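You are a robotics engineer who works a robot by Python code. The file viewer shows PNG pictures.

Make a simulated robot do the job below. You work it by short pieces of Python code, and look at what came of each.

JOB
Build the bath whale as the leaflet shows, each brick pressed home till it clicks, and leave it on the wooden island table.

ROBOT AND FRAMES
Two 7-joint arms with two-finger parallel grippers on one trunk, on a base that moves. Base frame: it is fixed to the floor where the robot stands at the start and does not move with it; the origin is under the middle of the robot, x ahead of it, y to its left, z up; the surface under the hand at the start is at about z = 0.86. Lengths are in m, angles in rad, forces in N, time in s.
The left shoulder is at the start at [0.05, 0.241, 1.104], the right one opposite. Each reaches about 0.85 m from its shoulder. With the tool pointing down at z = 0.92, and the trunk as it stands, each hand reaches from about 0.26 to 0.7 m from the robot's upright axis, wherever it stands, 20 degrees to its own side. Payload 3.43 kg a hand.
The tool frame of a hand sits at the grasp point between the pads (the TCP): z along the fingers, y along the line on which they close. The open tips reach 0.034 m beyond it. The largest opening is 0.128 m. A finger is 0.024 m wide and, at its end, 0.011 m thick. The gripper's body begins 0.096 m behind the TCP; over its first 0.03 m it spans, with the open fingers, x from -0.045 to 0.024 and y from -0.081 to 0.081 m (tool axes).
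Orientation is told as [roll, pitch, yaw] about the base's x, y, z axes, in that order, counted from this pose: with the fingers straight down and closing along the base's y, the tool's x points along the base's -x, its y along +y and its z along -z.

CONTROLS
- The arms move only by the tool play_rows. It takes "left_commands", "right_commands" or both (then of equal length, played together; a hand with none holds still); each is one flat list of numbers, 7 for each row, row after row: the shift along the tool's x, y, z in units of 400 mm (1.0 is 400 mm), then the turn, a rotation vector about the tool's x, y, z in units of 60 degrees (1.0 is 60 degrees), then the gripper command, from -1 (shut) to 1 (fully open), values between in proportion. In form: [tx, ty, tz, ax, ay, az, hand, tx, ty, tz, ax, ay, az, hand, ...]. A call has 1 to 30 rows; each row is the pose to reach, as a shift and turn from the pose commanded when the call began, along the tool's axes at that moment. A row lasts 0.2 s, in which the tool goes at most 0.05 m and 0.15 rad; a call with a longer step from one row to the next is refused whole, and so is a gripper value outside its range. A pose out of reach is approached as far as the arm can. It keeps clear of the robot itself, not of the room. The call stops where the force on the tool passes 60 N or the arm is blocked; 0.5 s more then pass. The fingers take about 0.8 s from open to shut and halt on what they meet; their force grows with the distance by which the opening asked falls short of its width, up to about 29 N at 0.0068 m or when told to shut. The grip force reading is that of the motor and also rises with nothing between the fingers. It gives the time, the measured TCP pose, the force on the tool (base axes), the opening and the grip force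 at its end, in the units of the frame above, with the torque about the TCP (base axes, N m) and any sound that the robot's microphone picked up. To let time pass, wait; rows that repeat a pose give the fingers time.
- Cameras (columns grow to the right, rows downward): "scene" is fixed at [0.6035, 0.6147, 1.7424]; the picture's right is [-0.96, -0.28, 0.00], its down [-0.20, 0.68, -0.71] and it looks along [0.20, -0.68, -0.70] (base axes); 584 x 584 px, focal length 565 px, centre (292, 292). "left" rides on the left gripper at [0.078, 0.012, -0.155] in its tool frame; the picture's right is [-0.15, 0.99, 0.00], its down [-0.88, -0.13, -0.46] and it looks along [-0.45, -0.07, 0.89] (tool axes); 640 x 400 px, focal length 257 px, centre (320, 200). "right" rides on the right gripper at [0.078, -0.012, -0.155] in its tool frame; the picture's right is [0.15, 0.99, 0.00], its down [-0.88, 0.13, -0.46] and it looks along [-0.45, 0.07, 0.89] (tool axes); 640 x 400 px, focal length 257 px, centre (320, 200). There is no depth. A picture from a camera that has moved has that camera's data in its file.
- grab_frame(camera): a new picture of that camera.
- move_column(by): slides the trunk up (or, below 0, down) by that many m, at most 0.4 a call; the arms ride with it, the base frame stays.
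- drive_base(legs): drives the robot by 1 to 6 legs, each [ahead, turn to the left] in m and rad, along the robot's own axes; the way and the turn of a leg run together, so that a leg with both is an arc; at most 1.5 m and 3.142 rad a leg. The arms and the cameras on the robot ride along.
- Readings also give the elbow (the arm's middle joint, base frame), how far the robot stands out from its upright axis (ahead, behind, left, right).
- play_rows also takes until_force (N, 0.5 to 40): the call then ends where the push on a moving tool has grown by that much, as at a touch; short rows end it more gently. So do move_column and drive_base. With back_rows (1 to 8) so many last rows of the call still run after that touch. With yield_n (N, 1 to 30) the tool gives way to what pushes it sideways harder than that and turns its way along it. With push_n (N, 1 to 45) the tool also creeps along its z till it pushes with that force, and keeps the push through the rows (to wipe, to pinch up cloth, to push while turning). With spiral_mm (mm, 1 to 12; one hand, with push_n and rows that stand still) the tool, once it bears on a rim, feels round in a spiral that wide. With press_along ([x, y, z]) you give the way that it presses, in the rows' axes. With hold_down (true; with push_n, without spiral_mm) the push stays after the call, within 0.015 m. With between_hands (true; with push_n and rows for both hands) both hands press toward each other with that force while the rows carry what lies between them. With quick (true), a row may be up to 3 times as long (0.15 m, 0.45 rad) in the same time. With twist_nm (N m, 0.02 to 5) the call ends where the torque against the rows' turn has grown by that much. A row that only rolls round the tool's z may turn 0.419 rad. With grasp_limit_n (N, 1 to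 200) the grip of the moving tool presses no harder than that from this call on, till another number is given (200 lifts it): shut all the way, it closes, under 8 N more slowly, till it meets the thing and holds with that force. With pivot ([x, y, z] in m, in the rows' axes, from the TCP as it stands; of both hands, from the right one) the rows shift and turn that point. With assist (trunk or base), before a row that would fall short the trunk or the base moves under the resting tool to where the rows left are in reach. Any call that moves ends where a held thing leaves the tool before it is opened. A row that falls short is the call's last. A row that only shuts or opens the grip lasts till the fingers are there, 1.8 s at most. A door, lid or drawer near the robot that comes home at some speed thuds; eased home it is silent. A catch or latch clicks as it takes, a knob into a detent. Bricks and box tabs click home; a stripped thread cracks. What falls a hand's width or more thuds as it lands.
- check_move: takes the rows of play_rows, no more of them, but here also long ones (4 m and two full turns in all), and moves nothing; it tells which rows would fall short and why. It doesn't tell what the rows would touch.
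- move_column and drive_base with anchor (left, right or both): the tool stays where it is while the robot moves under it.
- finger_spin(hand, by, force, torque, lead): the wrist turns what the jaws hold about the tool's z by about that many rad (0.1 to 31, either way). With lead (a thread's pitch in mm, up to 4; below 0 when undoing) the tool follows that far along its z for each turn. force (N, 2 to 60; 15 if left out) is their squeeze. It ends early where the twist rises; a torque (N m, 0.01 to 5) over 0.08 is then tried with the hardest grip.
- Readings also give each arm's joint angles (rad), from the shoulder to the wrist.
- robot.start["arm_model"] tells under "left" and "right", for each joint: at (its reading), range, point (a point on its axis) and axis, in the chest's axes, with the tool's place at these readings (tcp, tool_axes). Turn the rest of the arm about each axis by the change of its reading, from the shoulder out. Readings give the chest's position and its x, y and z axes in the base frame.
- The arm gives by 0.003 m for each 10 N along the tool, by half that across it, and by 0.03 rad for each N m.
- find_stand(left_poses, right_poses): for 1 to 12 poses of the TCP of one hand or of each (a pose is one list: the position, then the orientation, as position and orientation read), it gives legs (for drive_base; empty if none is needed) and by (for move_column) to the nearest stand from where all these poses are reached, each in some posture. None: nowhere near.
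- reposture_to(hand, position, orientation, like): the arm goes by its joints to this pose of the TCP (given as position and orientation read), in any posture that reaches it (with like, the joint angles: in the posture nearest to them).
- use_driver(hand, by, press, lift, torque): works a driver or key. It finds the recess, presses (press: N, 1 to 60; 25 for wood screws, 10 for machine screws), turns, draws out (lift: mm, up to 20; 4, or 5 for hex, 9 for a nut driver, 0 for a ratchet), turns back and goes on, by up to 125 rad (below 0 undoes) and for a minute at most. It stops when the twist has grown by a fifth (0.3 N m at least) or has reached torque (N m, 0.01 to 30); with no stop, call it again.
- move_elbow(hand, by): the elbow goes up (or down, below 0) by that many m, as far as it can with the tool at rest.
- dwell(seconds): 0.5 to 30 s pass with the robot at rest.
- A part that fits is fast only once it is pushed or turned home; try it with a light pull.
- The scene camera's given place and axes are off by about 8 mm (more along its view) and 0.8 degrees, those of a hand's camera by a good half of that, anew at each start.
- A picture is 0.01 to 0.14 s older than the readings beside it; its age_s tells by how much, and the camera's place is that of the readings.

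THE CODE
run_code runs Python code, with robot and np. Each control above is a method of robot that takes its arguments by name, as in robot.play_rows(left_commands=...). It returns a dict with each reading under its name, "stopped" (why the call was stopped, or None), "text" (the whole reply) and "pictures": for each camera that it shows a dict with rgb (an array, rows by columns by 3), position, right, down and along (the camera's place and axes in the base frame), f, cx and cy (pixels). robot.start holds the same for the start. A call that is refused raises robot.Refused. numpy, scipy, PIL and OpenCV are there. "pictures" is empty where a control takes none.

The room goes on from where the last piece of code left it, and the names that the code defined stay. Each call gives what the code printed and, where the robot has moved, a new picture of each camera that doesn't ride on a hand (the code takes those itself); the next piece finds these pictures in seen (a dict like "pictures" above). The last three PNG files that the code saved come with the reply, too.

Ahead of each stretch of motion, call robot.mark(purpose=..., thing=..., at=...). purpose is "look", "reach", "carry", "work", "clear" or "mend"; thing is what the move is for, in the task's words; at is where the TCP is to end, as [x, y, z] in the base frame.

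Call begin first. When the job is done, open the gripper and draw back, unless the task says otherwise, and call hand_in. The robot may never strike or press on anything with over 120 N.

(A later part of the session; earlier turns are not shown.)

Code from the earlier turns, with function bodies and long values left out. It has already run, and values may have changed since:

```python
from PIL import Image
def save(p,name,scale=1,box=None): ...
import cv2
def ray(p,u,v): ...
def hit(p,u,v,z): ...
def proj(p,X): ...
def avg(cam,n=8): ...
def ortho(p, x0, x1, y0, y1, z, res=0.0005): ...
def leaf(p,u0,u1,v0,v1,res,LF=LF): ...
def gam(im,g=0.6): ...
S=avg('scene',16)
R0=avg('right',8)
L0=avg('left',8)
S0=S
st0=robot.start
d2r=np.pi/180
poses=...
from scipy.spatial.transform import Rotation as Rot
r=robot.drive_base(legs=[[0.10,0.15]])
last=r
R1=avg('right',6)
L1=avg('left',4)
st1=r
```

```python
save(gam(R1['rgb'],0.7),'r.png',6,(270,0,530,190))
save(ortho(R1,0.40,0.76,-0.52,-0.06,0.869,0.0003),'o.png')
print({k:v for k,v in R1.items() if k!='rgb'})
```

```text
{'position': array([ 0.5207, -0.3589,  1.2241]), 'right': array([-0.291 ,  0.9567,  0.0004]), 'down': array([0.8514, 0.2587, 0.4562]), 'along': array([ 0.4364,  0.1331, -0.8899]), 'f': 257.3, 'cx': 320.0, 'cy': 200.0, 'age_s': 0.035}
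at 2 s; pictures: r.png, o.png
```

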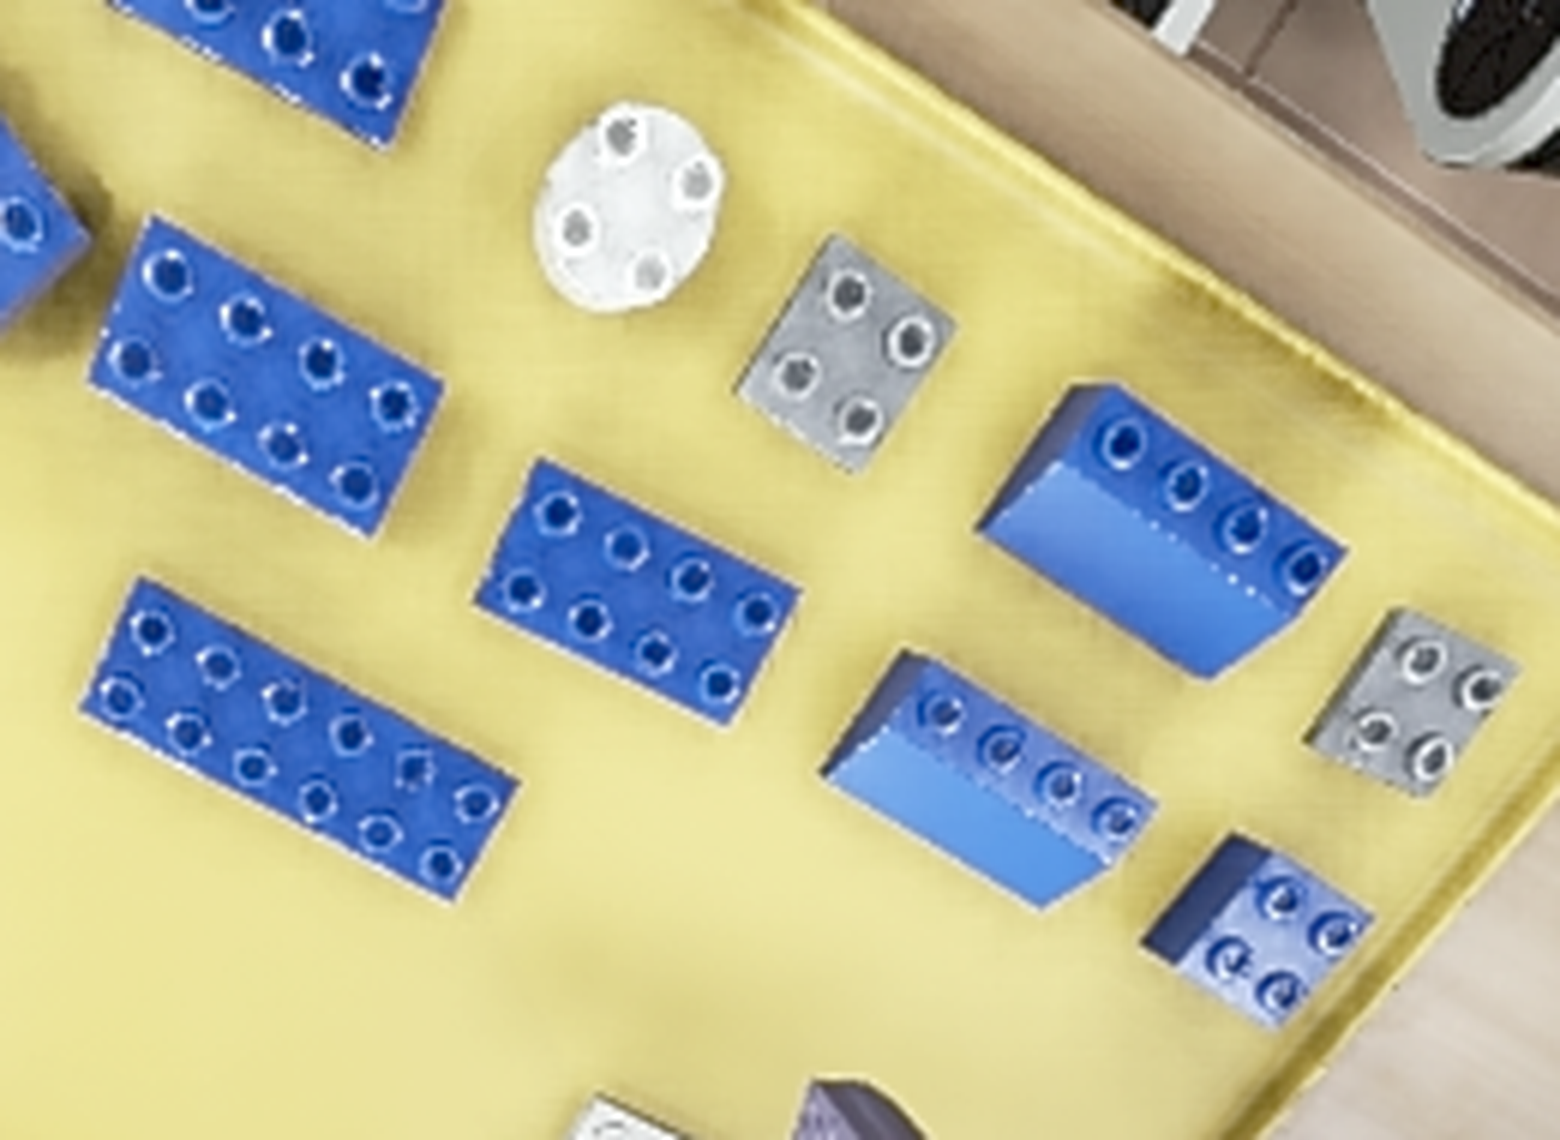

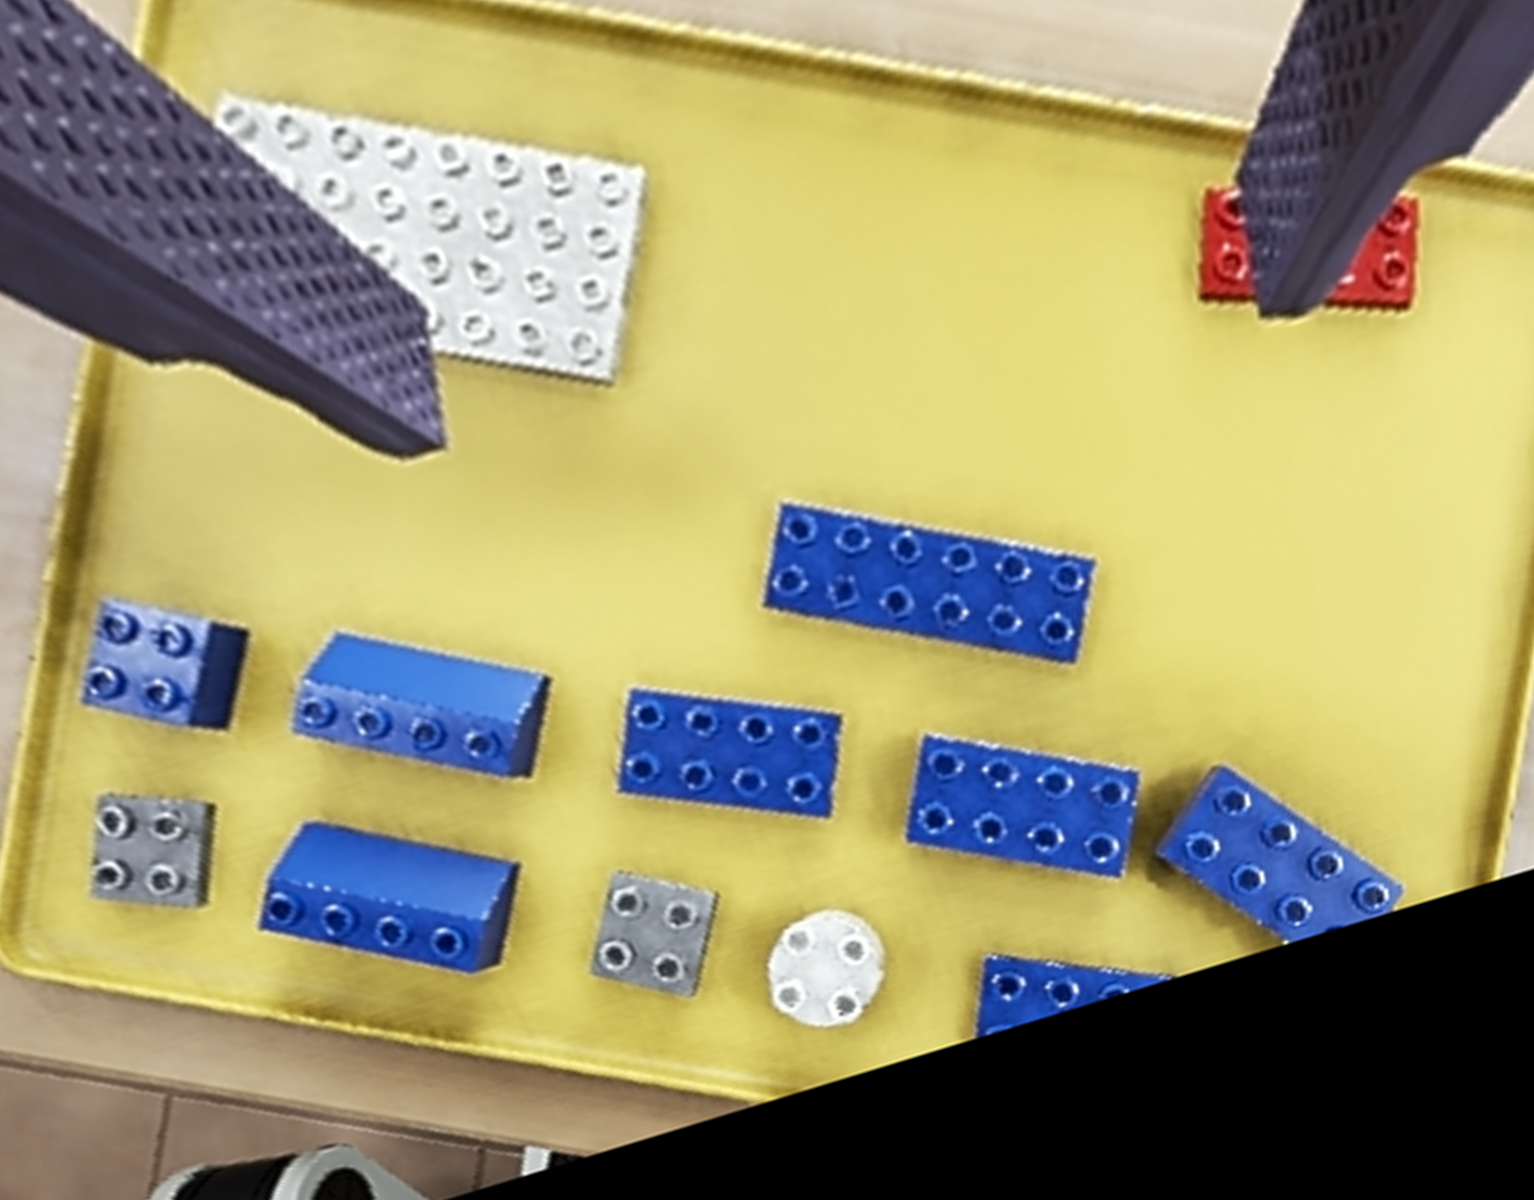

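```python
from scipy.spatial import ConvexHull
from scipy.optimize import least_squares
from scipy.ndimage import map_coordinates, gaussian_filter, gaussian_filter1d
P=0.016; HP=0.0064; HB=0.0192; HS=0.0036; RS=0.0048; GAP=0.0002
def Tm(p,R):
    T=np.eye(4); T[:3,:3]=R; T[:3,3]=p; return T
def Tz(x,y,z,yaw): return Tm([x,y,z],Rot.from_euler('z',yaw).as_matrix())
def Td(v): return Tm(v[:3],Rot.from_rotvec(v[3:6]).as_matrix())
def ap(T,X): return np.asarray(X)@T[:3,:3].T+T[:3,3]
inv=np.linalg.inv
RD=np.diag([-1.,1,-1])
def Ttool(p,rpy): return Tm(p,Rot.from_euler('xyz',rpy).as_matrix()@RD)
def tool2(T): return T[:3,3].copy(),Rot.from_matrix(T[:3,:3]@RD).as_euler('xyz')
def Tcam(p):
    M=np.stack([p['right'],p['down'],p['along']],1); U,_,Vt=np.linalg.svd(M); return Tm(p['position'],U@Vt)
def prj(Tc,X,f=257.3,c=(320,200)):
    Y=(np.asarray(X)-Tc[:3,3])@Tc[:3,:3]; return np.stack([c[0]+f*Y[...,0]/Y[...,2],c[1]+f*Y[...,1]/Y[...,2]],-1)
class Shape:
    def __init__(s,V,studs=(),h=0,round_=False):
        s.V=np.array(V,float); H=ConvexHull(s.V); eq=[]
        for e in H.equations:
            if not any(np.allclose(e,q,atol=1e-6) for q in eq): eq.append(e)
        s.eq=np.array(eq); on=np.abs(s.V@s.eq[:,:3].T+s.eq[:,3])<1e-7
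        s.E=[]
        for i in range(len(s.V)):
            for j in range(i):
                f=np.where(on[i]&on[j])[0]
                if len(f)==2: s.E.append((i,j,f[0],f[1]))
        s.studs=np.array(studs,float).reshape(-1,2); s.h=h; s.round=round_
def grid(n,m): return [((i-(n-1)/2)*P,(j-(m-1)/2)*P) for i in range(n) for j in range(m)]
def box(n,m,h):   # n studs along local x, m along local y
    a=n*P/2-GAP; b=m*P/2-GAP
    return Shape([(x,y,z) for x in(-a,a) for y in(-b,b) for z in(0,h)],grid(n,m),h)
def slope(lip=0.0034):  # 2 along x (falls toward +x), 4 along y
    a=P-GAP; b=2*P-GAP
    return Shape([(x,y,z) for y in(-b,b) for x,z in((-a,0),(a,0),(a,lip),(0,HB),(-a,HB))],[(-P/2,(j-1.5)*P) for j in range(4)],HB)
def rnd():
    t=np.arange(24)*np.pi/12; r=P-GAP
    return Shape([(r*np.cos(a),r*np.sin(a),z) for a in t for z in(0,HB)],grid(2,2),HB,True)
def mkshapes():
    return dict(base=box(4,8,HP),g1=box(2,2,HP),g2=box(2,2,HP),b1=box(2,4,HB),b2=box(2,4,HB),red=box(2,4,HP),p1=box(2,4,HP),p2=box(2,4,HP),sA=slope(),sB=slope(),b22=box(2,2,HB),rnd=rnd(),tail=box(2,6,HP))
SH=mkshapes()
def hits(sh,T,o,X,grow=0.0,studs=True,body=True,tmax=0.999):
    Ti=inv(T); o=ap(Ti,o); D=ap(Ti,X)-o; out=np.zeros(len(X),bool)
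    if body:
        num=-(sh.eq[:,:3]@o+sh.eq[:,3]-grow); den=D@sh.eq[:,:3].T
        with np.errstate(all='ignore'): t=num/den
        t0=np.where(den<0,t,-np.inf).max(1); t1=np.where(den>0,t,np.inf).min(1)
        out|=(t0<t1)&(t0<tmax)&(t1>0)
    if studs and len(sh.studs):
        for z in (sh.h,sh.h+HS/2,sh.h+HS):
            t=(z-o[2])/D[:,2]; Q=o[:2]+D[:,:2]*t[:,None]
            out|=(np.linalg.norm(Q[:,None]-sh.studs[None],axis=2).min(1)<RS+0.0008)&(t<1.03)
    return out
def finger(sg,w):
    V=[(x*hx,sg*(w/2+y),z) for x in(-1,1) for hx,z,th in((0.012,0.034,0.011),(0.0145,0.005,0.016),(0.016,-0.10,0.024)) for y in(0,th)]
    return Shape(V)
def samples(sh,T,Tc,occ=(),step=0.0015,crease=True,bottom=True):
    o=Tc[:3,3]; ol=ap(inv(T),o); vis=(sh.eq[:,:3]@ol+sh.eq[:,3])>0
    X=[];Dd=[];K=[]
    for k,(i,j,f,g) in enumerate(sh.E):
        if not(vis[f] or vis[g]): continue
        both=vis[f] and vis[g]; a,b=sh.V[i],sh.V[j]
        if both and (not crease or (sh.round and abs(a[2]-b[2])>1e-4)): continue
        if not bottom and max(a[2],b[2])<1e-6: continue
        l=np.linalg.norm(b-a); m=0 if sh.round else 0.002
        if l<2*m+0.001: continue
        n=max(1,int((l-2*m)/step))
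        for t in (m+(np.arange(n)+.5)*(l-2*m)/n)/l: X.append(a+(b-a)*t); Dd.append((b-a)/l); K.append((k,both))
    X=np.array(X);Dd=np.array(Dd);K=np.array(K); W=ap(T,X)
    ok=~hits(sh,T,o,W,body=False)
    for s2,T2,g in occ: ok&=~hits(s2,T2,o,W,grow=g)
    return X[ok],Dd[ok],K[ok]
def prep(p):
    if 'f32' not in p:
        from scipy.ndimage import spline_filter
        p['f32']=[spline_filter(gaussian_filter(p['rgb'][...,c].astype(float),0.55)) for c in range(3)]
    return p['f32']
def measure(p,Tc,sh,T,occ=(),rng=2.0,thr=10,**kw):
    X,Dd,K=samples(sh,T,Tc,occ,**kw)
    if len(X)==0: return X,np.zeros((0,2)),np.zeros((0,2)),K
    u=prj(Tc,ap(T,X)); t=prj(Tc,ap(T,X+Dd*1e-4))-u; sc=np.linalg.norm(t,axis=1)/1e-4; t/=np.linalg.norm(t,axis=1)[:,None]; n=np.stack([-t[:,1],t[:,0]],1)
    ok=(u[:,0]>4)&(u[:,0]<636)&(u[:,1]>4)&(u[:,1]<257+(u[:,0]-100)*0.094)&(sc>200)
    s=np.arange(-rng-0.5,rng+0.51,0.1); F=prep(p)
    Q=u[:,None,None]+n[:,None,None]*s[None,:,None,None]+t[:,None,None]*np.array([-1,0,1.])[None,None,:,None]-0.5
    C=np.stack([map_coordinates(F[c],[Q[...,1],Q[...,0]],order=3,prefilter=False,mode='nearest').mean(2) for c in range(3)],-1)
    G=np.linalg.norm(np.gradient(C,0.1,axis=1),axis=2)
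    pk=np.zeros_like(G); pk[:,1:-1]=np.where((G[:,1:-1]>=G[:,:-2])&(G[:,1:-1]>G[:,2:]),G[:,1:-1],0); pk[:,np.abs(s)>rng]=0
    k=(pk*np.exp(-0.5*(s/rng)**2)).argmax(1); g=pk[np.arange(len(k)),k]; ok&=g>thr
    m=u+n*s[k][:,None]
    return X[ok],m[ok],n[ok],K[ok]
def overlay(p,Tc,items,name=None,scale=6,box_=None,pts=None,g=0.75,occ=()):
    allu=np.concatenate([prj(Tc,ap(T,sh.V)) for sh,T in items])
    if box_ is None: box_=(max(0,int(allu[:,0].min()-14)),max(0,int(allu[:,1].min()-14)),min(640,int(allu[:,0].max()+14)),min(400,int(allu[:,1].max()+14)))
    x0,y0,x1,y1=box_; scale=min(scale,1500/(x1-x0),1200/(y1-y0))
    im=cv2.resize(gam(p['rgb'][y0:y1,x0:x1],g),None,fx=scale,fy=scale,interpolation=cv2.INTER_CUBIC)
    def dots(U,col,r=1):
        for q in U: cv2.circle(im,(int(round(((q[0]-x0)*scale-.5)*16)),int(round(((q[1]-y0)*scale-.5)*16))),r*16,col,-1,cv2.LINE_AA,4)
    for a,(sh,T) in enumerate(items):
        oc=[(s2,T2,-0.0002) for b,(s2,T2) in enumerate(items) if b!=a]+list(occ)
        X,_,_=samples(sh,T,Tc,oc,step=0.002)
        if len(X): dots(prj(Tc,ap(T,X)),(255,0,255))
        th=np.arange(10)*np.pi/5
        if len(sh.studs):
            W=ap(T,np.array([(x+RS*np.cos(t),y+RS*np.sin(t),sh.h+HS) for x,y in sh.studs for t in th])); ok=np.ones(len(W),bool)
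            for s2,T2,gg in oc: ok&=~hits(s2,T2,Tc[:3,3],W,grow=gg,studs=False)
            dots(prj(Tc,W[ok]),(0,255,0))
    if pts is not None: dots(pts,(255,128,0))
    if name: Image.fromarray(im).save(name)
    return im
# first guesses from the R1 ortho picture
def o2w(c,r,ztop):
    X=np.array([0.76-r*0.0003,-0.06-c*0.0003,0.869]); o=np.array(R1['position']); return o+(X-o)*(ztop-o[2])/(X[2]-o[2])
ZT=0.863
G0=dict(base=(417,236,-9.3),g1=(140,850,-3),g2=(648,935,-11),b1=(1022,806,-9.5),b2=(1288,876,-34),red=(1312,240,-2),p1=(726,749,-6),p2=(1085,1025,-6),sA=(402,700,-11),sB=(370,899,-11),b22=(140,660,-12),rnd=(822,972,-8),tail=(929,579,-10))
PO={}
for k,(c,r_,yw) in G0.items():
    w=o2w(c,r_,ZT+SH[k].h+HS); PO[k]=np.array([w[0],w[1],ZT,yw*d2r])
def Trd(r,h='right'): return Ttool(r[h+'_position'],r[h+'_orientation'])
print(inv(Trd(st0))@Tcam(R0)); print(inv(Trd(st1))@Tcam(R1)); print(inv(Trd(st0,'left'))@Tcam(L0)); print(inv(Trd(st1,'left'))@Tcam(L1))
overlay(R1,Tcam(R1),[(SH[k],Tz(*PO[k])) for k in PO],'a.png')
overlay(R0,Tcam(R0),[(SH[k],Tz(*PO[k])) for k in PO],'b.png');
```

```text
[[ 0.1458 -0.8794 -0.4532  0.0785]
 [ 0.9893  0.1301  0.0657 -0.0127]
 [ 0.0012 -0.458   0.889  -0.1546]
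 [ 0.      0.      0.      1.    ]]
[[ 0.1457 -0.8795 -0.4531  0.0777]
 [ 0.9893  0.1295  0.0668 -0.0124]
 [-0.0001 -0.458   0.889  -0.1527]
 [ 0.      0.      0.      1.    ]]
[[-0.144  -0.8814 -0.4498  0.0769]
 [ 0.9896 -0.1281 -0.0658  0.0103]
 [ 0.0003 -0.4546  0.8907 -0.1565]
 [ 0.      0.      0.      1.    ]]
[[-0.1468 -0.8793 -0.4531  0.079 ]
 [ 0.9892 -0.131  -0.0661  0.0112]
 [-0.0013 -0.4579  0.889  -0.1565]
 [ 0.      0.      0.      1.    ]]
at 2 s; pictures: a.png, b.png
```

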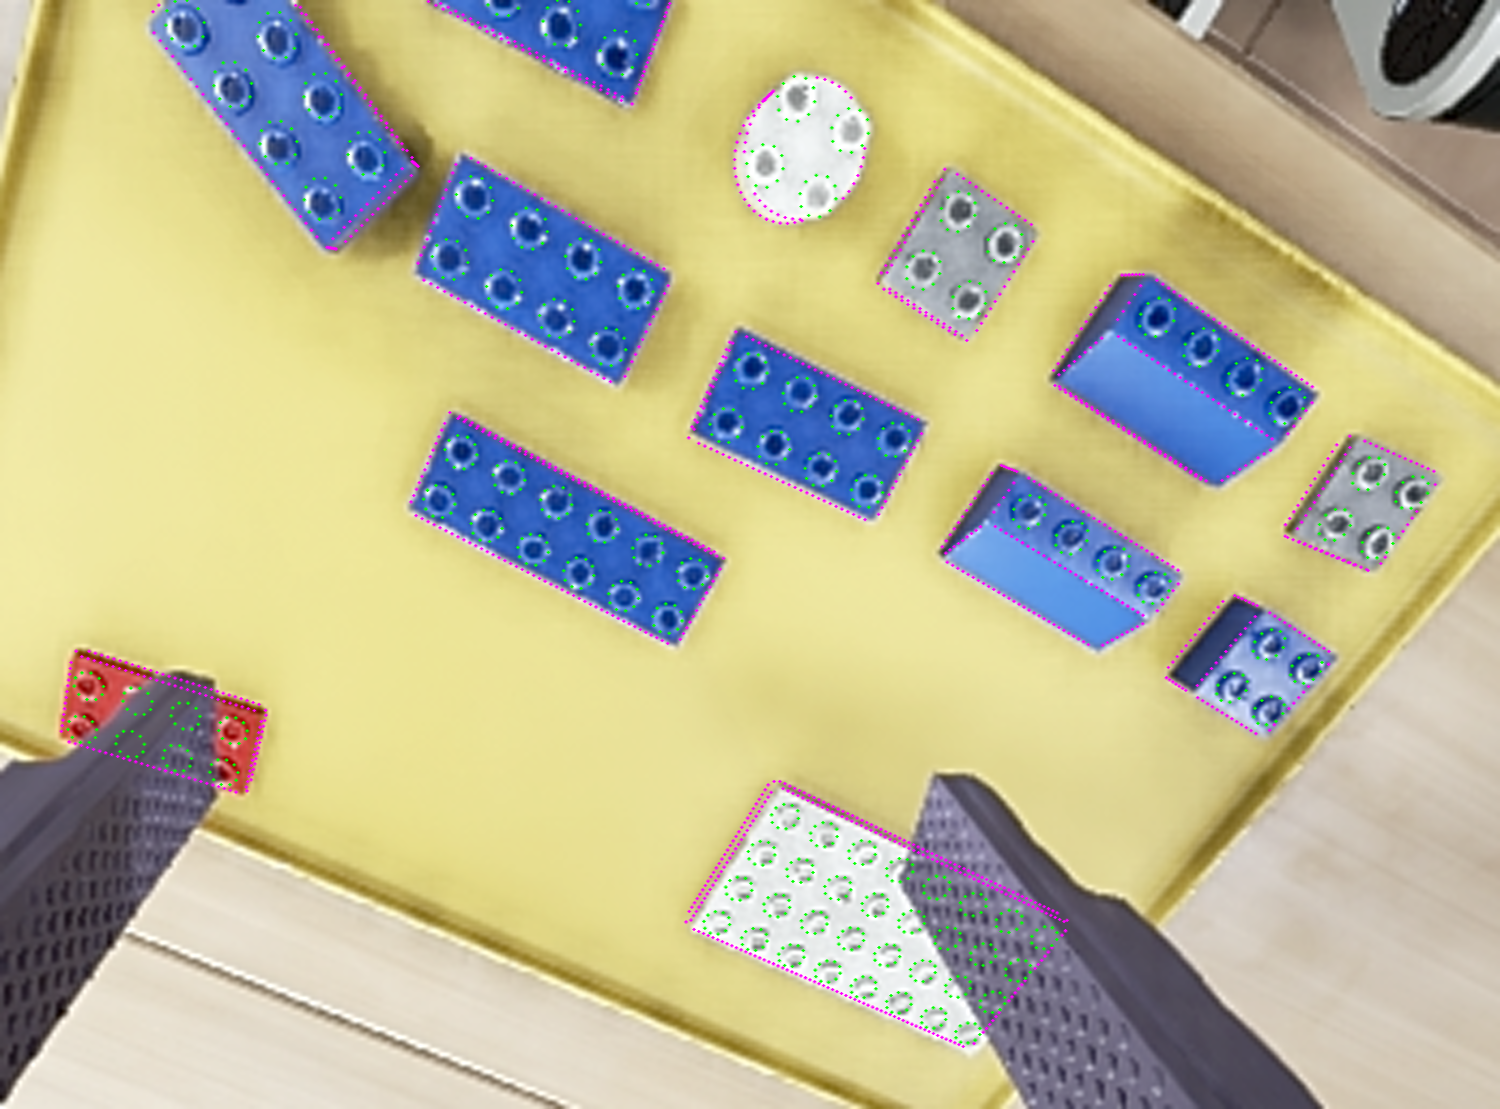

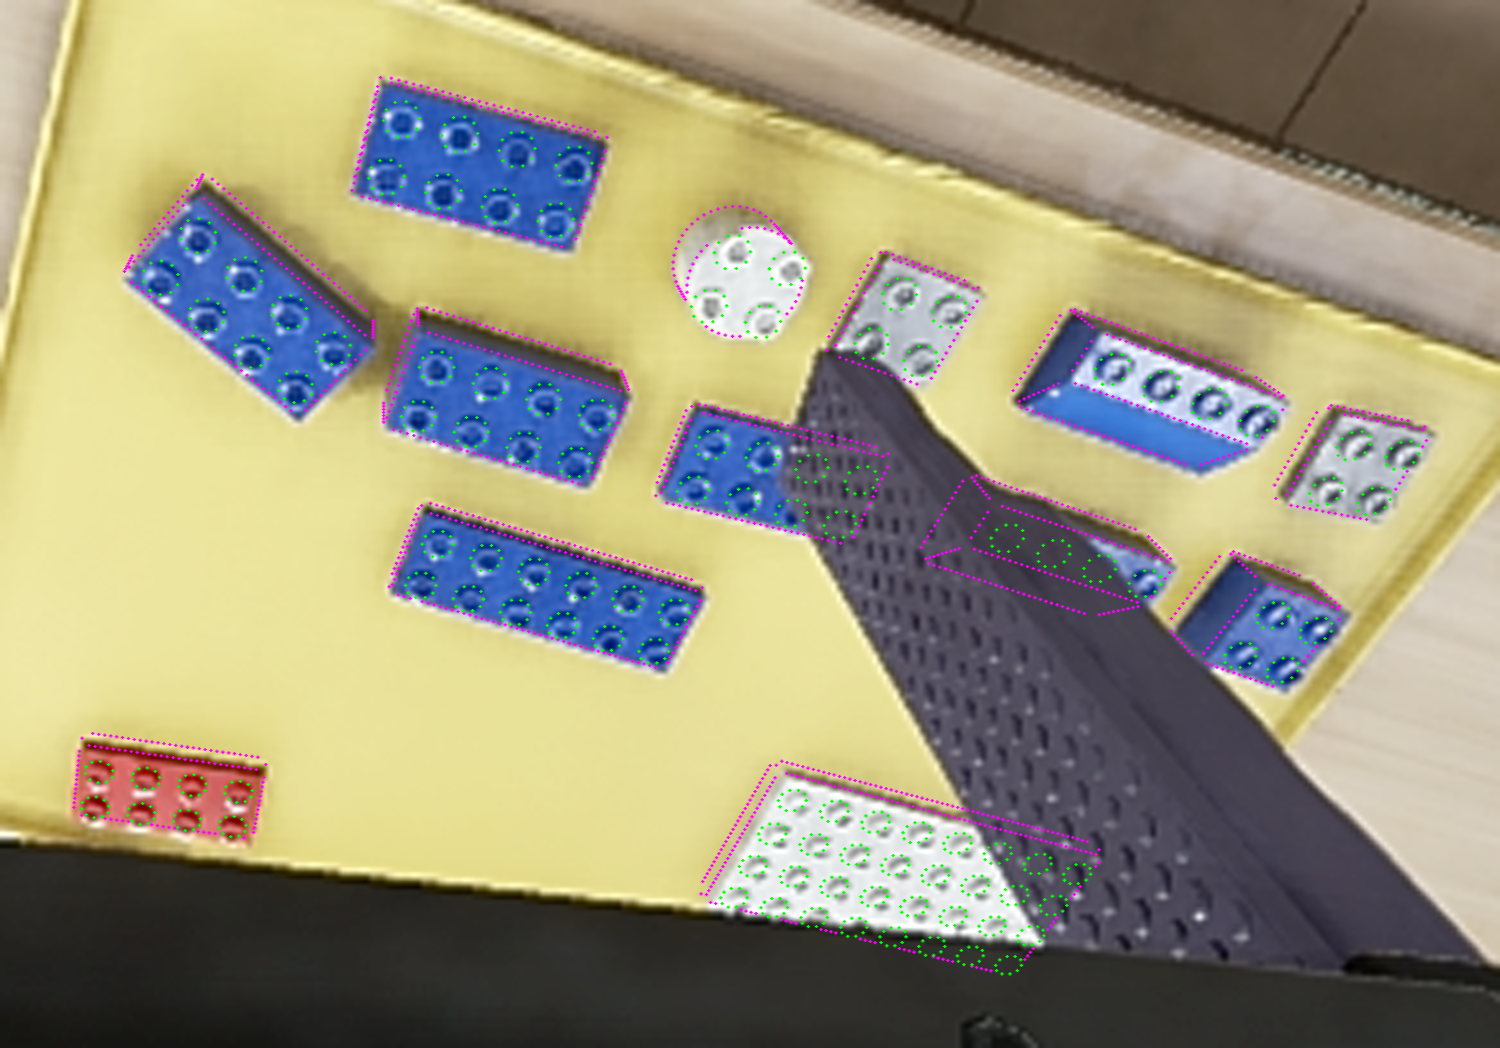

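```python
EN=Tm([0.078,-0.012,-0.155],Tcam(dict(position=[0,0,0],right=[0.1457,0.9893,0.0004],down=[-0.8800,0.1296,-0.457],along=[-0.4522,0.0662,0.8894]))[:3,:3])
E=EN.copy()
def Tavg(Ts):
    return Tm(np.mean([T[:3,3] for T in Ts],0),Rot.from_matrix([T[:3,:3] for T in Ts]).mean().as_matrix())
VW=[]
def addview(p,r,parts,w=None,cmd=None):
    v=dict(p=p,T0=Tavg([Trd(r),Tcam(p)@inv(EN)]),d=np.zeros(6),w=r['right_grip_width'] if w is None else w,parts=dict(parts),r=r,cmd=cmd)
    VW.append(v); return v
def vT(v): return v['T0']@Td(v['d'])
def vocc(v,T=None):
    T=vT(v) if T is None else T
    return [(finger(s,v['w']),T,0.003) for s in(-1,1)]
addview(R0,st0,{k:k for k in PO}); addview(R1,st1,{k:k for k in PO})
Tt=vT(VW[1])
im=overlay(R1,Tt@E,[(finger(s,0.128),Tt) for s in(-1,1)],'a.png',scale=8,box_=(170,140,270,230),g=0.5)
im=overlay(R1,Tt@E,[(finger(s,0.128),Tt) for s in(-1,1)],'b.png',scale=8,box_=(380,160,480,250),g=0.5)
```

```text
at 2 s; pictures: a.png, b.png
```

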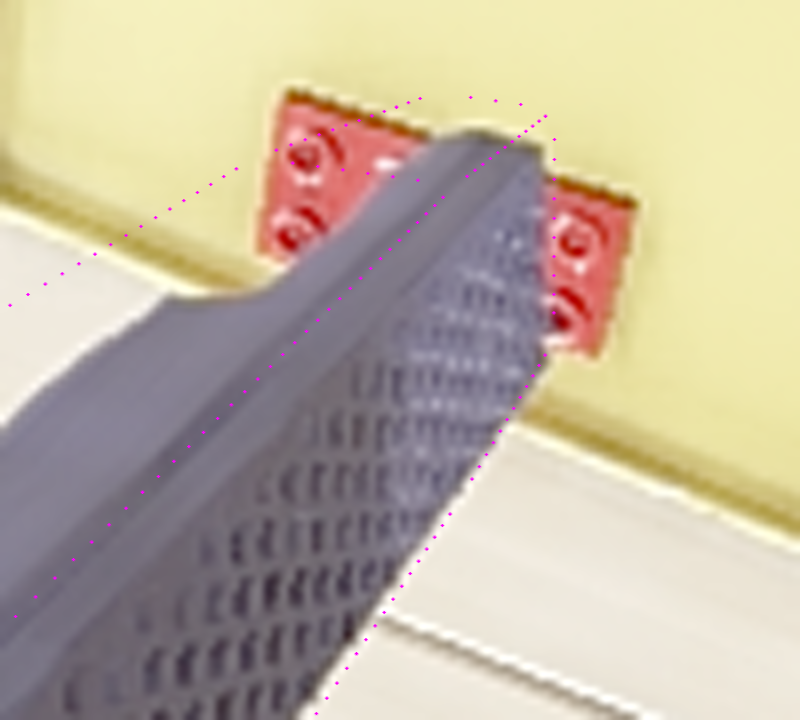

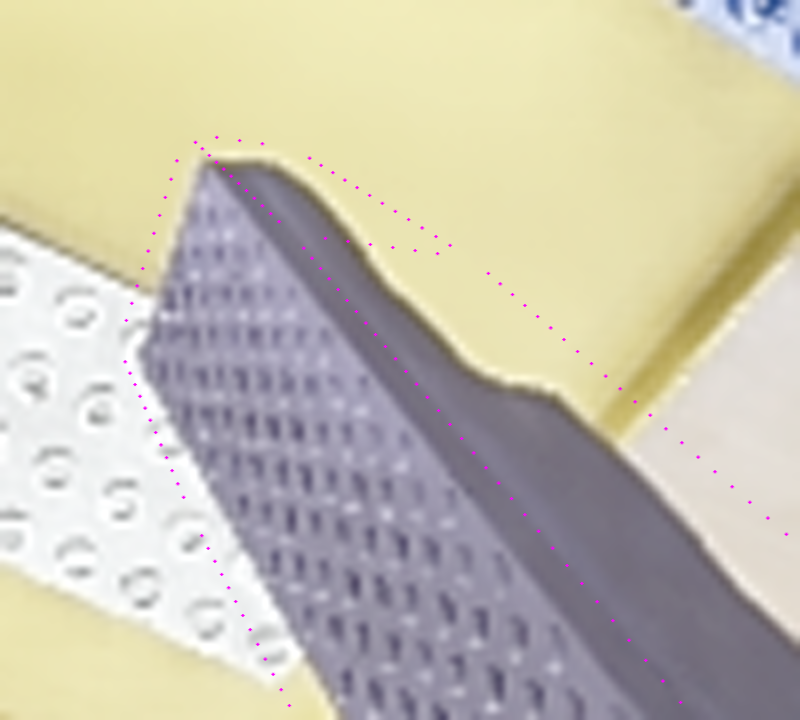

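```python
TIPS=np.array([[237.75,158.75],[238.5,184.4],[405.6,180.25],[397.25,204.0]])
CAL=dict(e=np.zeros(6),tip=np.array([0.0105,0.0,0.034]),zt=ZT,bias=0.0)
def tipres(E,tip):
    hx,dy,z=tip; y=0.064+dy
    return (prj(E,np.array([[hx,-y,z],[-hx,-y,z],[hx,y,z],[-hx,y,z]]))-TIPS).ravel()/0.4
def gather(v,rng):
    Tc=vT(v)@E; out=[]
    items={k:(SH[s],Tz(*PO[k])) for k,s in v['parts'].items()}
    for k,(sh,T) in items.items():
        occ=vocc(v)+[(s2,T2,0.001) for k2,(s2,T2) in items.items() if k2!=k and np.linalg.norm(T2[:3,3]-T[:3,3])<0.1]+v.get('occ',[])
        X,m,n,K=measure(v['p'],Tc,sh,T,occ,rng)
        if len(X)>3:
            c=prj(Tc,ap(T,sh.V.mean(0))); sg=np.sign(((m-c)*n).sum(1))*(1-K[:,1])
            out.append((k,X,m,n,sg))
    return out
def BA(views,rngs=(3,2,1.3),verbose=True):
    global E
    keys=sorted({k for v in views for k in v['parts']})
    for rng in rngs:
        obs=[gather(v,rng) for v in views]
        x0=np.concatenate([CAL['e'],CAL['tip'],[CAL['zt'],CAL['bias']*1e-3]]+[v['d'] for v in views]+[PO[k][[0,1,3]] for k in keys])
        nv=len(views); o=11+6*nv
        def f(x,parts=False):
            En=EN@Td(x[:6]); res=[]; 
            Ts={k:Tz(x[o+3*i],x[o+3*i+1],x[9],x[o+3*i+2]) for i,k in enumerate(keys)}
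            for a,v in enumerate(views):
                Tc=v['T0']@Td(x[11+6*a:17+6*a])@En
                for k,X,m,n,sg in obs[a]: res.append(((prj(Tc,ap(Ts[k],X))-m)*n).sum(1)+sg*x[10]*1e3)
            e=np.concatenate(res)
            if parts: return e
            e=np.sign(e)*np.sqrt(2*0.3**2*np.log1p(0.5*(e/0.3)**2)*1.0)*np.sqrt(1)/0.6
            pr=[x[:3]/0.003,x[3:6]/0.006,(x[6:9]-[0.0105,0,0.034])/[0.002,0.001,0.001],tipres(En,x[6:9])]
            for a in range(nv): pr.append(x[11+6*a:17+6*a]/np.array([.0005]*3+[.001]*3))
            if 'zt_touch' in CAL: pr.append([(x[9]-CAL['zt_touch'])/0.0004])
            pr.append([(x[o+3*i+2]-PO[k][3])/0.3 for i,k in enumerate(keys)]); pr.append(np.concatenate([(x[o+3*i:o+3*i+2]-PO[k][:2])/0.02 for i,k in enumerate(keys)]))
            return np.concatenate([e]+pr)
        s=least_squares(f,x0,x_scale=1e-3,max_nfev=15); x=s.x
        CAL.update(e=x[:6].copy(),tip=x[6:9].copy(),zt=x[9],bias=x[10]*1e3); E=EN@Td(x[:6])
        for a,v in enumerate(views): v['d']=x[11+6*a:17+6*a].copy()
        for i,k in enumerate(keys): PO[k]=np.array([x[o+3*i],x[o+3*i+1],x[9],x[o+3*i+2]])
    e=f(x,True); sd=np.sqrt(np.diag(inv(s.jac.T@s.jac)))
    if verbose:
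        print('n',len(e),'mad',np.median(np.abs(e)),'rms',e.std()); print('E pos',E[:3,3]*1e3,'e',x[:6]*1e3,'sd',sd[:6]*1e3); print('tip',x[6:9]*1e3,'zt',x[9],sd[9],'bias',CAL['bias'],'tipres',tipres(E,x[6:9])*0.4)
        for v in views: print('  d',v['d']*1e3)
        for k in keys: print(k,PO[k][:2],round(PO[k][3]/d2r,2))
import time; t=time.time(); BA(VW); print(time.time()-t)
overlay(R1,vT(VW[1])@E,[(SH[k],Tz(*PO[k])) for k in PO],'a.png');
```

```text
n 3356 mad 0.1362254472828885 rms 0.3016592809199045
E pos [  77.9158  -11.9262 -153.1873] e [ 0.0615 -0.7447  1.6553  7.281  -3.2103  7.433 ] sd [0.4478 0.5711 2.1648 1.66   1.9304 1.8841]
tip [10.6621  0.7872 33.8021] zt 0.8655564965699977 0.0021482076794326825 bias -0.30562275432383573 tipres [ 0.3569 -0.2876 -0.274  -0.1131 -0.5157  0.1659  0.4268  0.2674]
  d [-0.0759  0.3054  0.0014 -0.594  -0.6777 -0.1396]
  d [ 0.121  -0.2937 -0.0016  0.7627  0.9188 -0.0255]
b1 [ 0.5153 -0.3673] -10.16
b2 [ 0.496  -0.4418] -34.48
b22 [ 0.5583 -0.1168] -12.98
base [ 0.6851 -0.1889] -10.29
g1 [ 0.5041 -0.1075] -5.69
g2 [ 0.4782 -0.2571] -12.98
p1 [ 0.5316 -0.2804] -7.43
p2 [ 0.4511 -0.3853] -7.57
red [ 0.6808 -0.4538] -3.12
rnd [ 0.4685 -0.3099] -7.12
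sA [ 0.5467 -0.1918] -11.9
sB [ 0.4906 -0.1819] -12.14
tail [ 0.5817 -0.3404] -10.79
5.916156530380249
at 2 s; pictures: a.png
```

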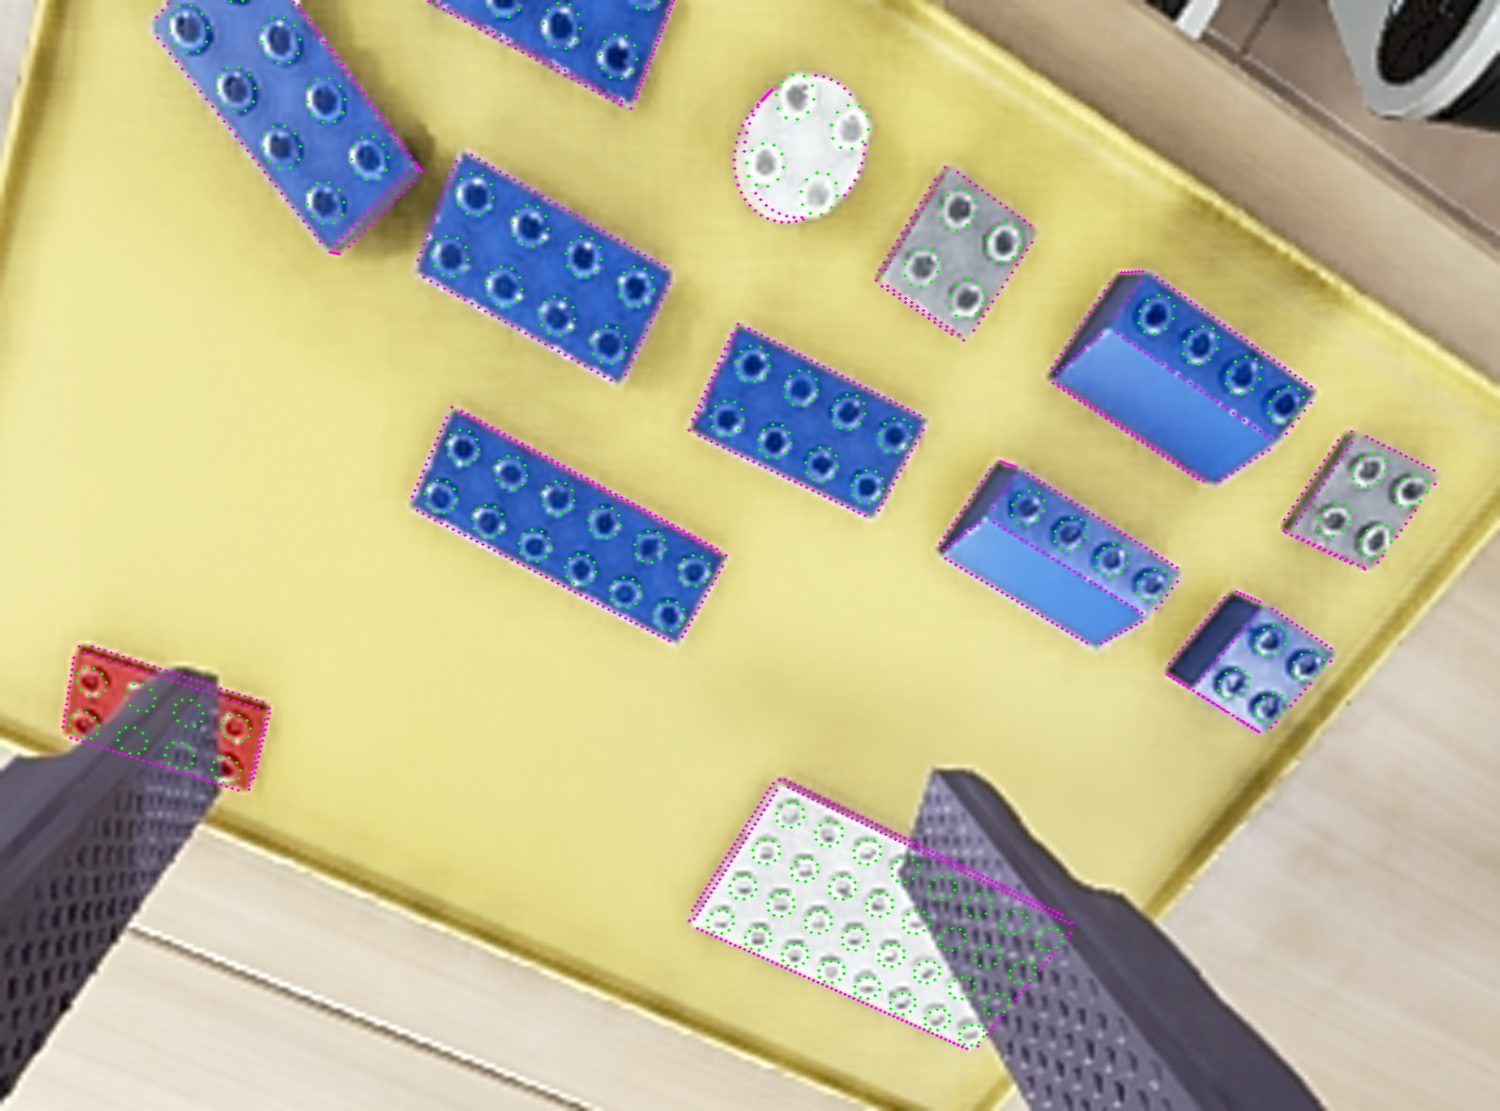

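```python
from scipy.spatial.transform import Slerp
TIP=0.034
CMD={'right':vT(VW[1]).copy(),'left':Tavg([Trd(st1,'left')])}
p_,o_=tool2(CMD['right']); CMD['right']=Ttool(p_,[0,0.001,0.149]); p_,o_=tool2(CMD['left']); CMD['left']=Ttool(p_,[0,0.0,0.149])
GR={'right':1.0,'left':1.0}
def gcmd(w): return float(np.clip(2*w/0.128-1,-1,1))
def TD(x,y,z,yaw): return Ttool([x,y,z],[0,0,yaw])
def row(T0,T,g):
    D=inv(T0)@T; return list(D[:3,3]/0.4)+list(Rot.from_matrix(D[:3,:3]).as_rotvec()/(np.pi/3))+[float(g)]
def curve(pts,rad=0.03,n=400):
    pts=[np.array(p,float) for p in pts]; out=[pts[0]]
    for a,b,c in zip(pts[:-2],pts[1:-1],pts[2:]):
        la,lc=np.linalg.norm(a-b),np.linalg.norm(c-b)
        p0=b+(a-b)*min(rad/la,0.5 if len(out)>1 else 0.7); p2=b+(c-b)*min(rad/lc,0.5)
        for t in np.linspace(0,1,15): out.append((1-t)**2*p0+2*t*(1-t)*b+t*t*p2)
    out.append(pts[-1]); out=np.array(out); s=np.r_[0,np.cumsum(np.linalg.norm(np.diff(out,axis=0),axis=1)+1e-9)]
    ss=np.linspace(0,s[-1],n); return np.stack([np.interp(ss,s,out[:,k]) for k in range(3)],1),ss
def plan(T0,T1,via=(),g0=1,g1=None,dyaw=None,lead=0.0,tail=0.0,vmax=0.04,wmax=0.14,N=None,rad=0.03):
    """rows from T0 to T1; turning and finger change happen between path lengths lead and L-tail"""
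    C,ss=curve([T0[:3,3]]+list(via)+[T1[:3,3]],rad); L=ss[-1]
    f=np.clip((ss-lead)/max(L-lead-tail,1e-9),0,1)
    r0=tool2(T0)[1]; r1=tool2(T1)[1]; d=r1-r0; d[2]=(d[2]+np.pi)%(2*np.pi)-np.pi if dyaw is None else d[2]+2*np.pi*round((dyaw-d[2])/(2*np.pi))
    cost=np.r_[0,np.cumsum(np.maximum(np.diff(ss)/vmax,np.diff(f)*np.linalg.norm(d)/wmax)+1e-12)]
    n=N or max(2,int(np.ceil(cost[-1]+2)))
    v=np.minimum(1,np.minimum((np.arange(n)+1)/2.5,(n-np.arange(n))/3.5)); 
    while not N and cost[-1]/v.sum()>1.0:
        n+=1; v=np.minimum(1,np.minimum((np.arange(n)+1)/2.5,(n-np.arange(n))/3.5))
    c=np.cumsum(v)/v.sum()*cost[-1]; g1=g0 if g1 is None else g1; out=[]
    for q in c:
        ff=np.interp(q,cost,f); out.append((Ttool([np.interp(q,cost,C[:,k]) for k in range(3)],r0+d*ff),g0+(g1-g0)*ff))
    return out
LOG=[]
def play(R=None,Lf=None,show=True,**kw):
    global last
    a={}
    if R: a['right_commands']=[float(x) for T,g in R for x in row(CMD['right'],T,g)]
    if Lf: a['left_commands']=[float(x) for T,g in Lf for x in row(CMD['left'],T,g)]
    r=robot.play_rows(**a,**kw); last=r
    if R: CMD['right']=R[-1][0].copy(); GR['right']=R[-1][1]
    if Lf: CMD['left']=Lf[-1][0].copy(); GR['left']=Lf[-1][1]
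    LOG.append((CMD['right'].copy(),r,kw))
    if show: rep(r)
    return r
STD={'stopped','text','clock','pictures','trunk travel left (down, up)','robot x, y, heading','stands out','chest position','chest axes'}
def rep(r):
    p,o=tool2(CMD['right']); do=np.array(r['right_orientation'])-o; do[2]=(do[2]+np.pi)%(2*np.pi)-np.pi
    print('t',r['clock'],'stop',r['stopped'],'| pos',r['right_position'],'err mm',((np.array(r['right_position'])-p)*1e3).round(1),'mrad',(do*1e3).round(0),'| F',r['right_ft_force'],'M',r['right_torque'],'w',r['right_grip_width'],'gf',r['right_gripper_force'])
    ex={k:v for k,v in r.items() if k not in STD and not k.startswith(('left_','right_'))}
    if ex: print('   ',ex)
def chk(R,h='right'):
    print(robot.check_move(**{h+'_commands':[float(x) for T,g in R for x in row(CMD[h],T,g)]})['text'])
b=PO['base']; Th=TD(b[0],b[1],CAL['zt']+TIP+0.04,b[3]+np.pi/2)
R=plan(CMD['right'],Th,via=[[b[0]-0.01,b[1]-0.02,0.99]],g0=1,g1=gcmd(0.086))
Lf=plan(CMD['left'],TD(0.42,0.36,1.10,0.3),N=len(R))
print(len(R)); chk(R); chk(Lf,'left')
```

```text
11
every row is in reach
every row is in reach
at 2 s; pictures: scene
```

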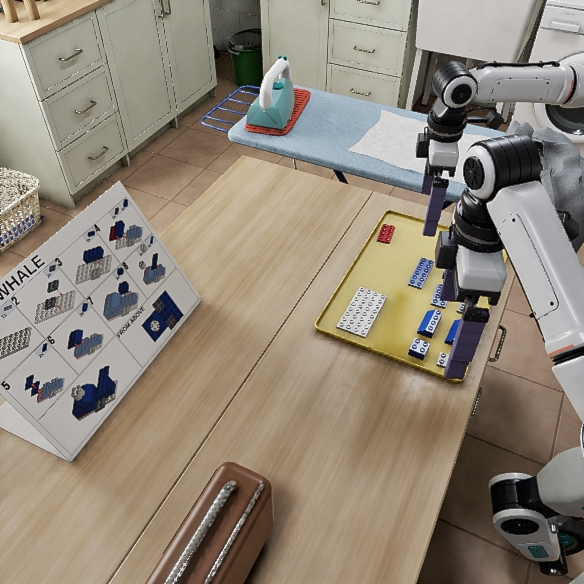

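```python
robot.mark(purpose='reach',thing='white base plate',at=[float(b[0]),float(b[1]),0.90])
r=play(R,Lf); print(r['text'])
TRAY=list(PO.keys())
p=avg('right',4); v=addview(p,r,{k:k for k in TRAY},cmd=CMD['right'].copy())
BA(VW)
print((inv(CMD['right'])@vT(v))[:3,3]*1e3,(inv(CMD['right'])@Tcam(p)@inv(EN))[:3,3]*1e3)
save(p,'r.png',2)
overlay(p,vT(v)@E,[(SH[k],Tz(*PO[k])) for k in ['base']],'a.png',scale=8);
```

```text
t 4.3 stop None | pos [0.6858, -0.1904, 0.9393] err mm [ 0.7 -1.5 -0.3] mrad [ 0.  1. -3.] | F [-0.7, -0.1, -0.2] M [-0.01, -0.05, 0.04] w 0.0859 gf 0.0
    {"left joints allow a turn about the tool's z of": [0.873, -5.236], "right joints allow a turn about the tool's z of": [3.665, -2.269]}
clock: 4.3
left_position: [0.4198, 0.3581, 1.0996]
left_orientation: [-0.004, -0.002, 0.297]
left_ft_force: [-0.6, 0.4, -0.1]
left_torque: [0.03, 0.0, 0.0]
left_grip_width: 0.1282
left_gripper_force: 0.1
left_joint angles: [2.29, 1.059, -1.682, 1.855, -1.066, 1.953, -2.115]
left_elbow: [0.2006, 0.5282, 1.2126]
right_position: [0.6858, -0.1904, 0.9393]
right_orientation: [0.0, 0.001, 1.388]
right_ft_force: [-0.7, -0.1, -0.2]
right_torque: [-0.01, -0.05, 0.04]
right_grip_width: 0.0859
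right_gripper_force: 0.0
right_joint angles: [-1.023, 2.539, 0.855, 1.314, 2.11, -1.354, -0.754]
right_elbow: [0.4376, -0.3515, 1.2284]
left joints allow a turn about the tool's z of: [0.873, -5.236]
right joints allow a turn about the tool's z of: [3.665, -2.269]
trunk travel left (down, up): [-0.275, 0.126]
robot x, y, heading: [0.0992, 0.0094, 0.149]
stands out: [0.62, 0.28, 0.566, 0.478]
chest position: [0.0995, 0.0066, 1.1028]
chest axes: [[0.989, 0.1477, 0.0], [-0.1477, 0.989, 0.0], [0.0, -0.0001, 1.0]]
n 4423 mad 0.14954275300186867 rms 0.3008777473306304
E pos [  77.3738  -12.1558 -152.2385] e [-0.2443 -0.7312  2.7291  7.5091 -1.5553  8.0486] sd [0.3151 0.4969 1.5583 0.8933 1.3127 1.7701]
tip [10.5988  0.4254 33.6963] zt 0.8639443149365273 0.0015613657282094891 bias -0.30417328117383763 tipres [ 0.2609 -0.2726 -0.3747 -0.0863 -0.5919  0.1176  0.3575  0.2096]
  d [-0.1606  0.5085  0.2034 -0.2752 -0.7195  0.1013]
  d [-0.2781 -0.1935  0.2426  0.8448  0.9175  0.5814]
  d [ 0.4387  0.389  -0.4471 -0.6275  0.0541 -0.8081]
b1 [ 0.5159 -0.3667] -10.17
b2 [ 0.4967 -0.4413] -34.44
b22 [ 0.5592 -0.1157] -13.01
base [ 0.686  -0.1881] -10.33
g1 [ 0.5049 -0.1063] -5.27
g2 [ 0.4786 -0.2563] -13.43
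p1 [ 0.5324 -0.2797] -7.39
p2 [ 0.4517 -0.3847] -7.55
red [ 0.6815 -0.4533] -3.15
rnd [ 0.469  -0.3091] -6.92
sA [ 0.5475 -0.191 ] -12.05
sB [ 0.4913 -0.1809] -12.23
tail [ 0.5825 -0.3398] -10.91
[ 1.7969 -0.0989 -0.1294] [1.3784 0.0189 0.3799]
at 4 s; pictures: scene, r.png, a.png
```

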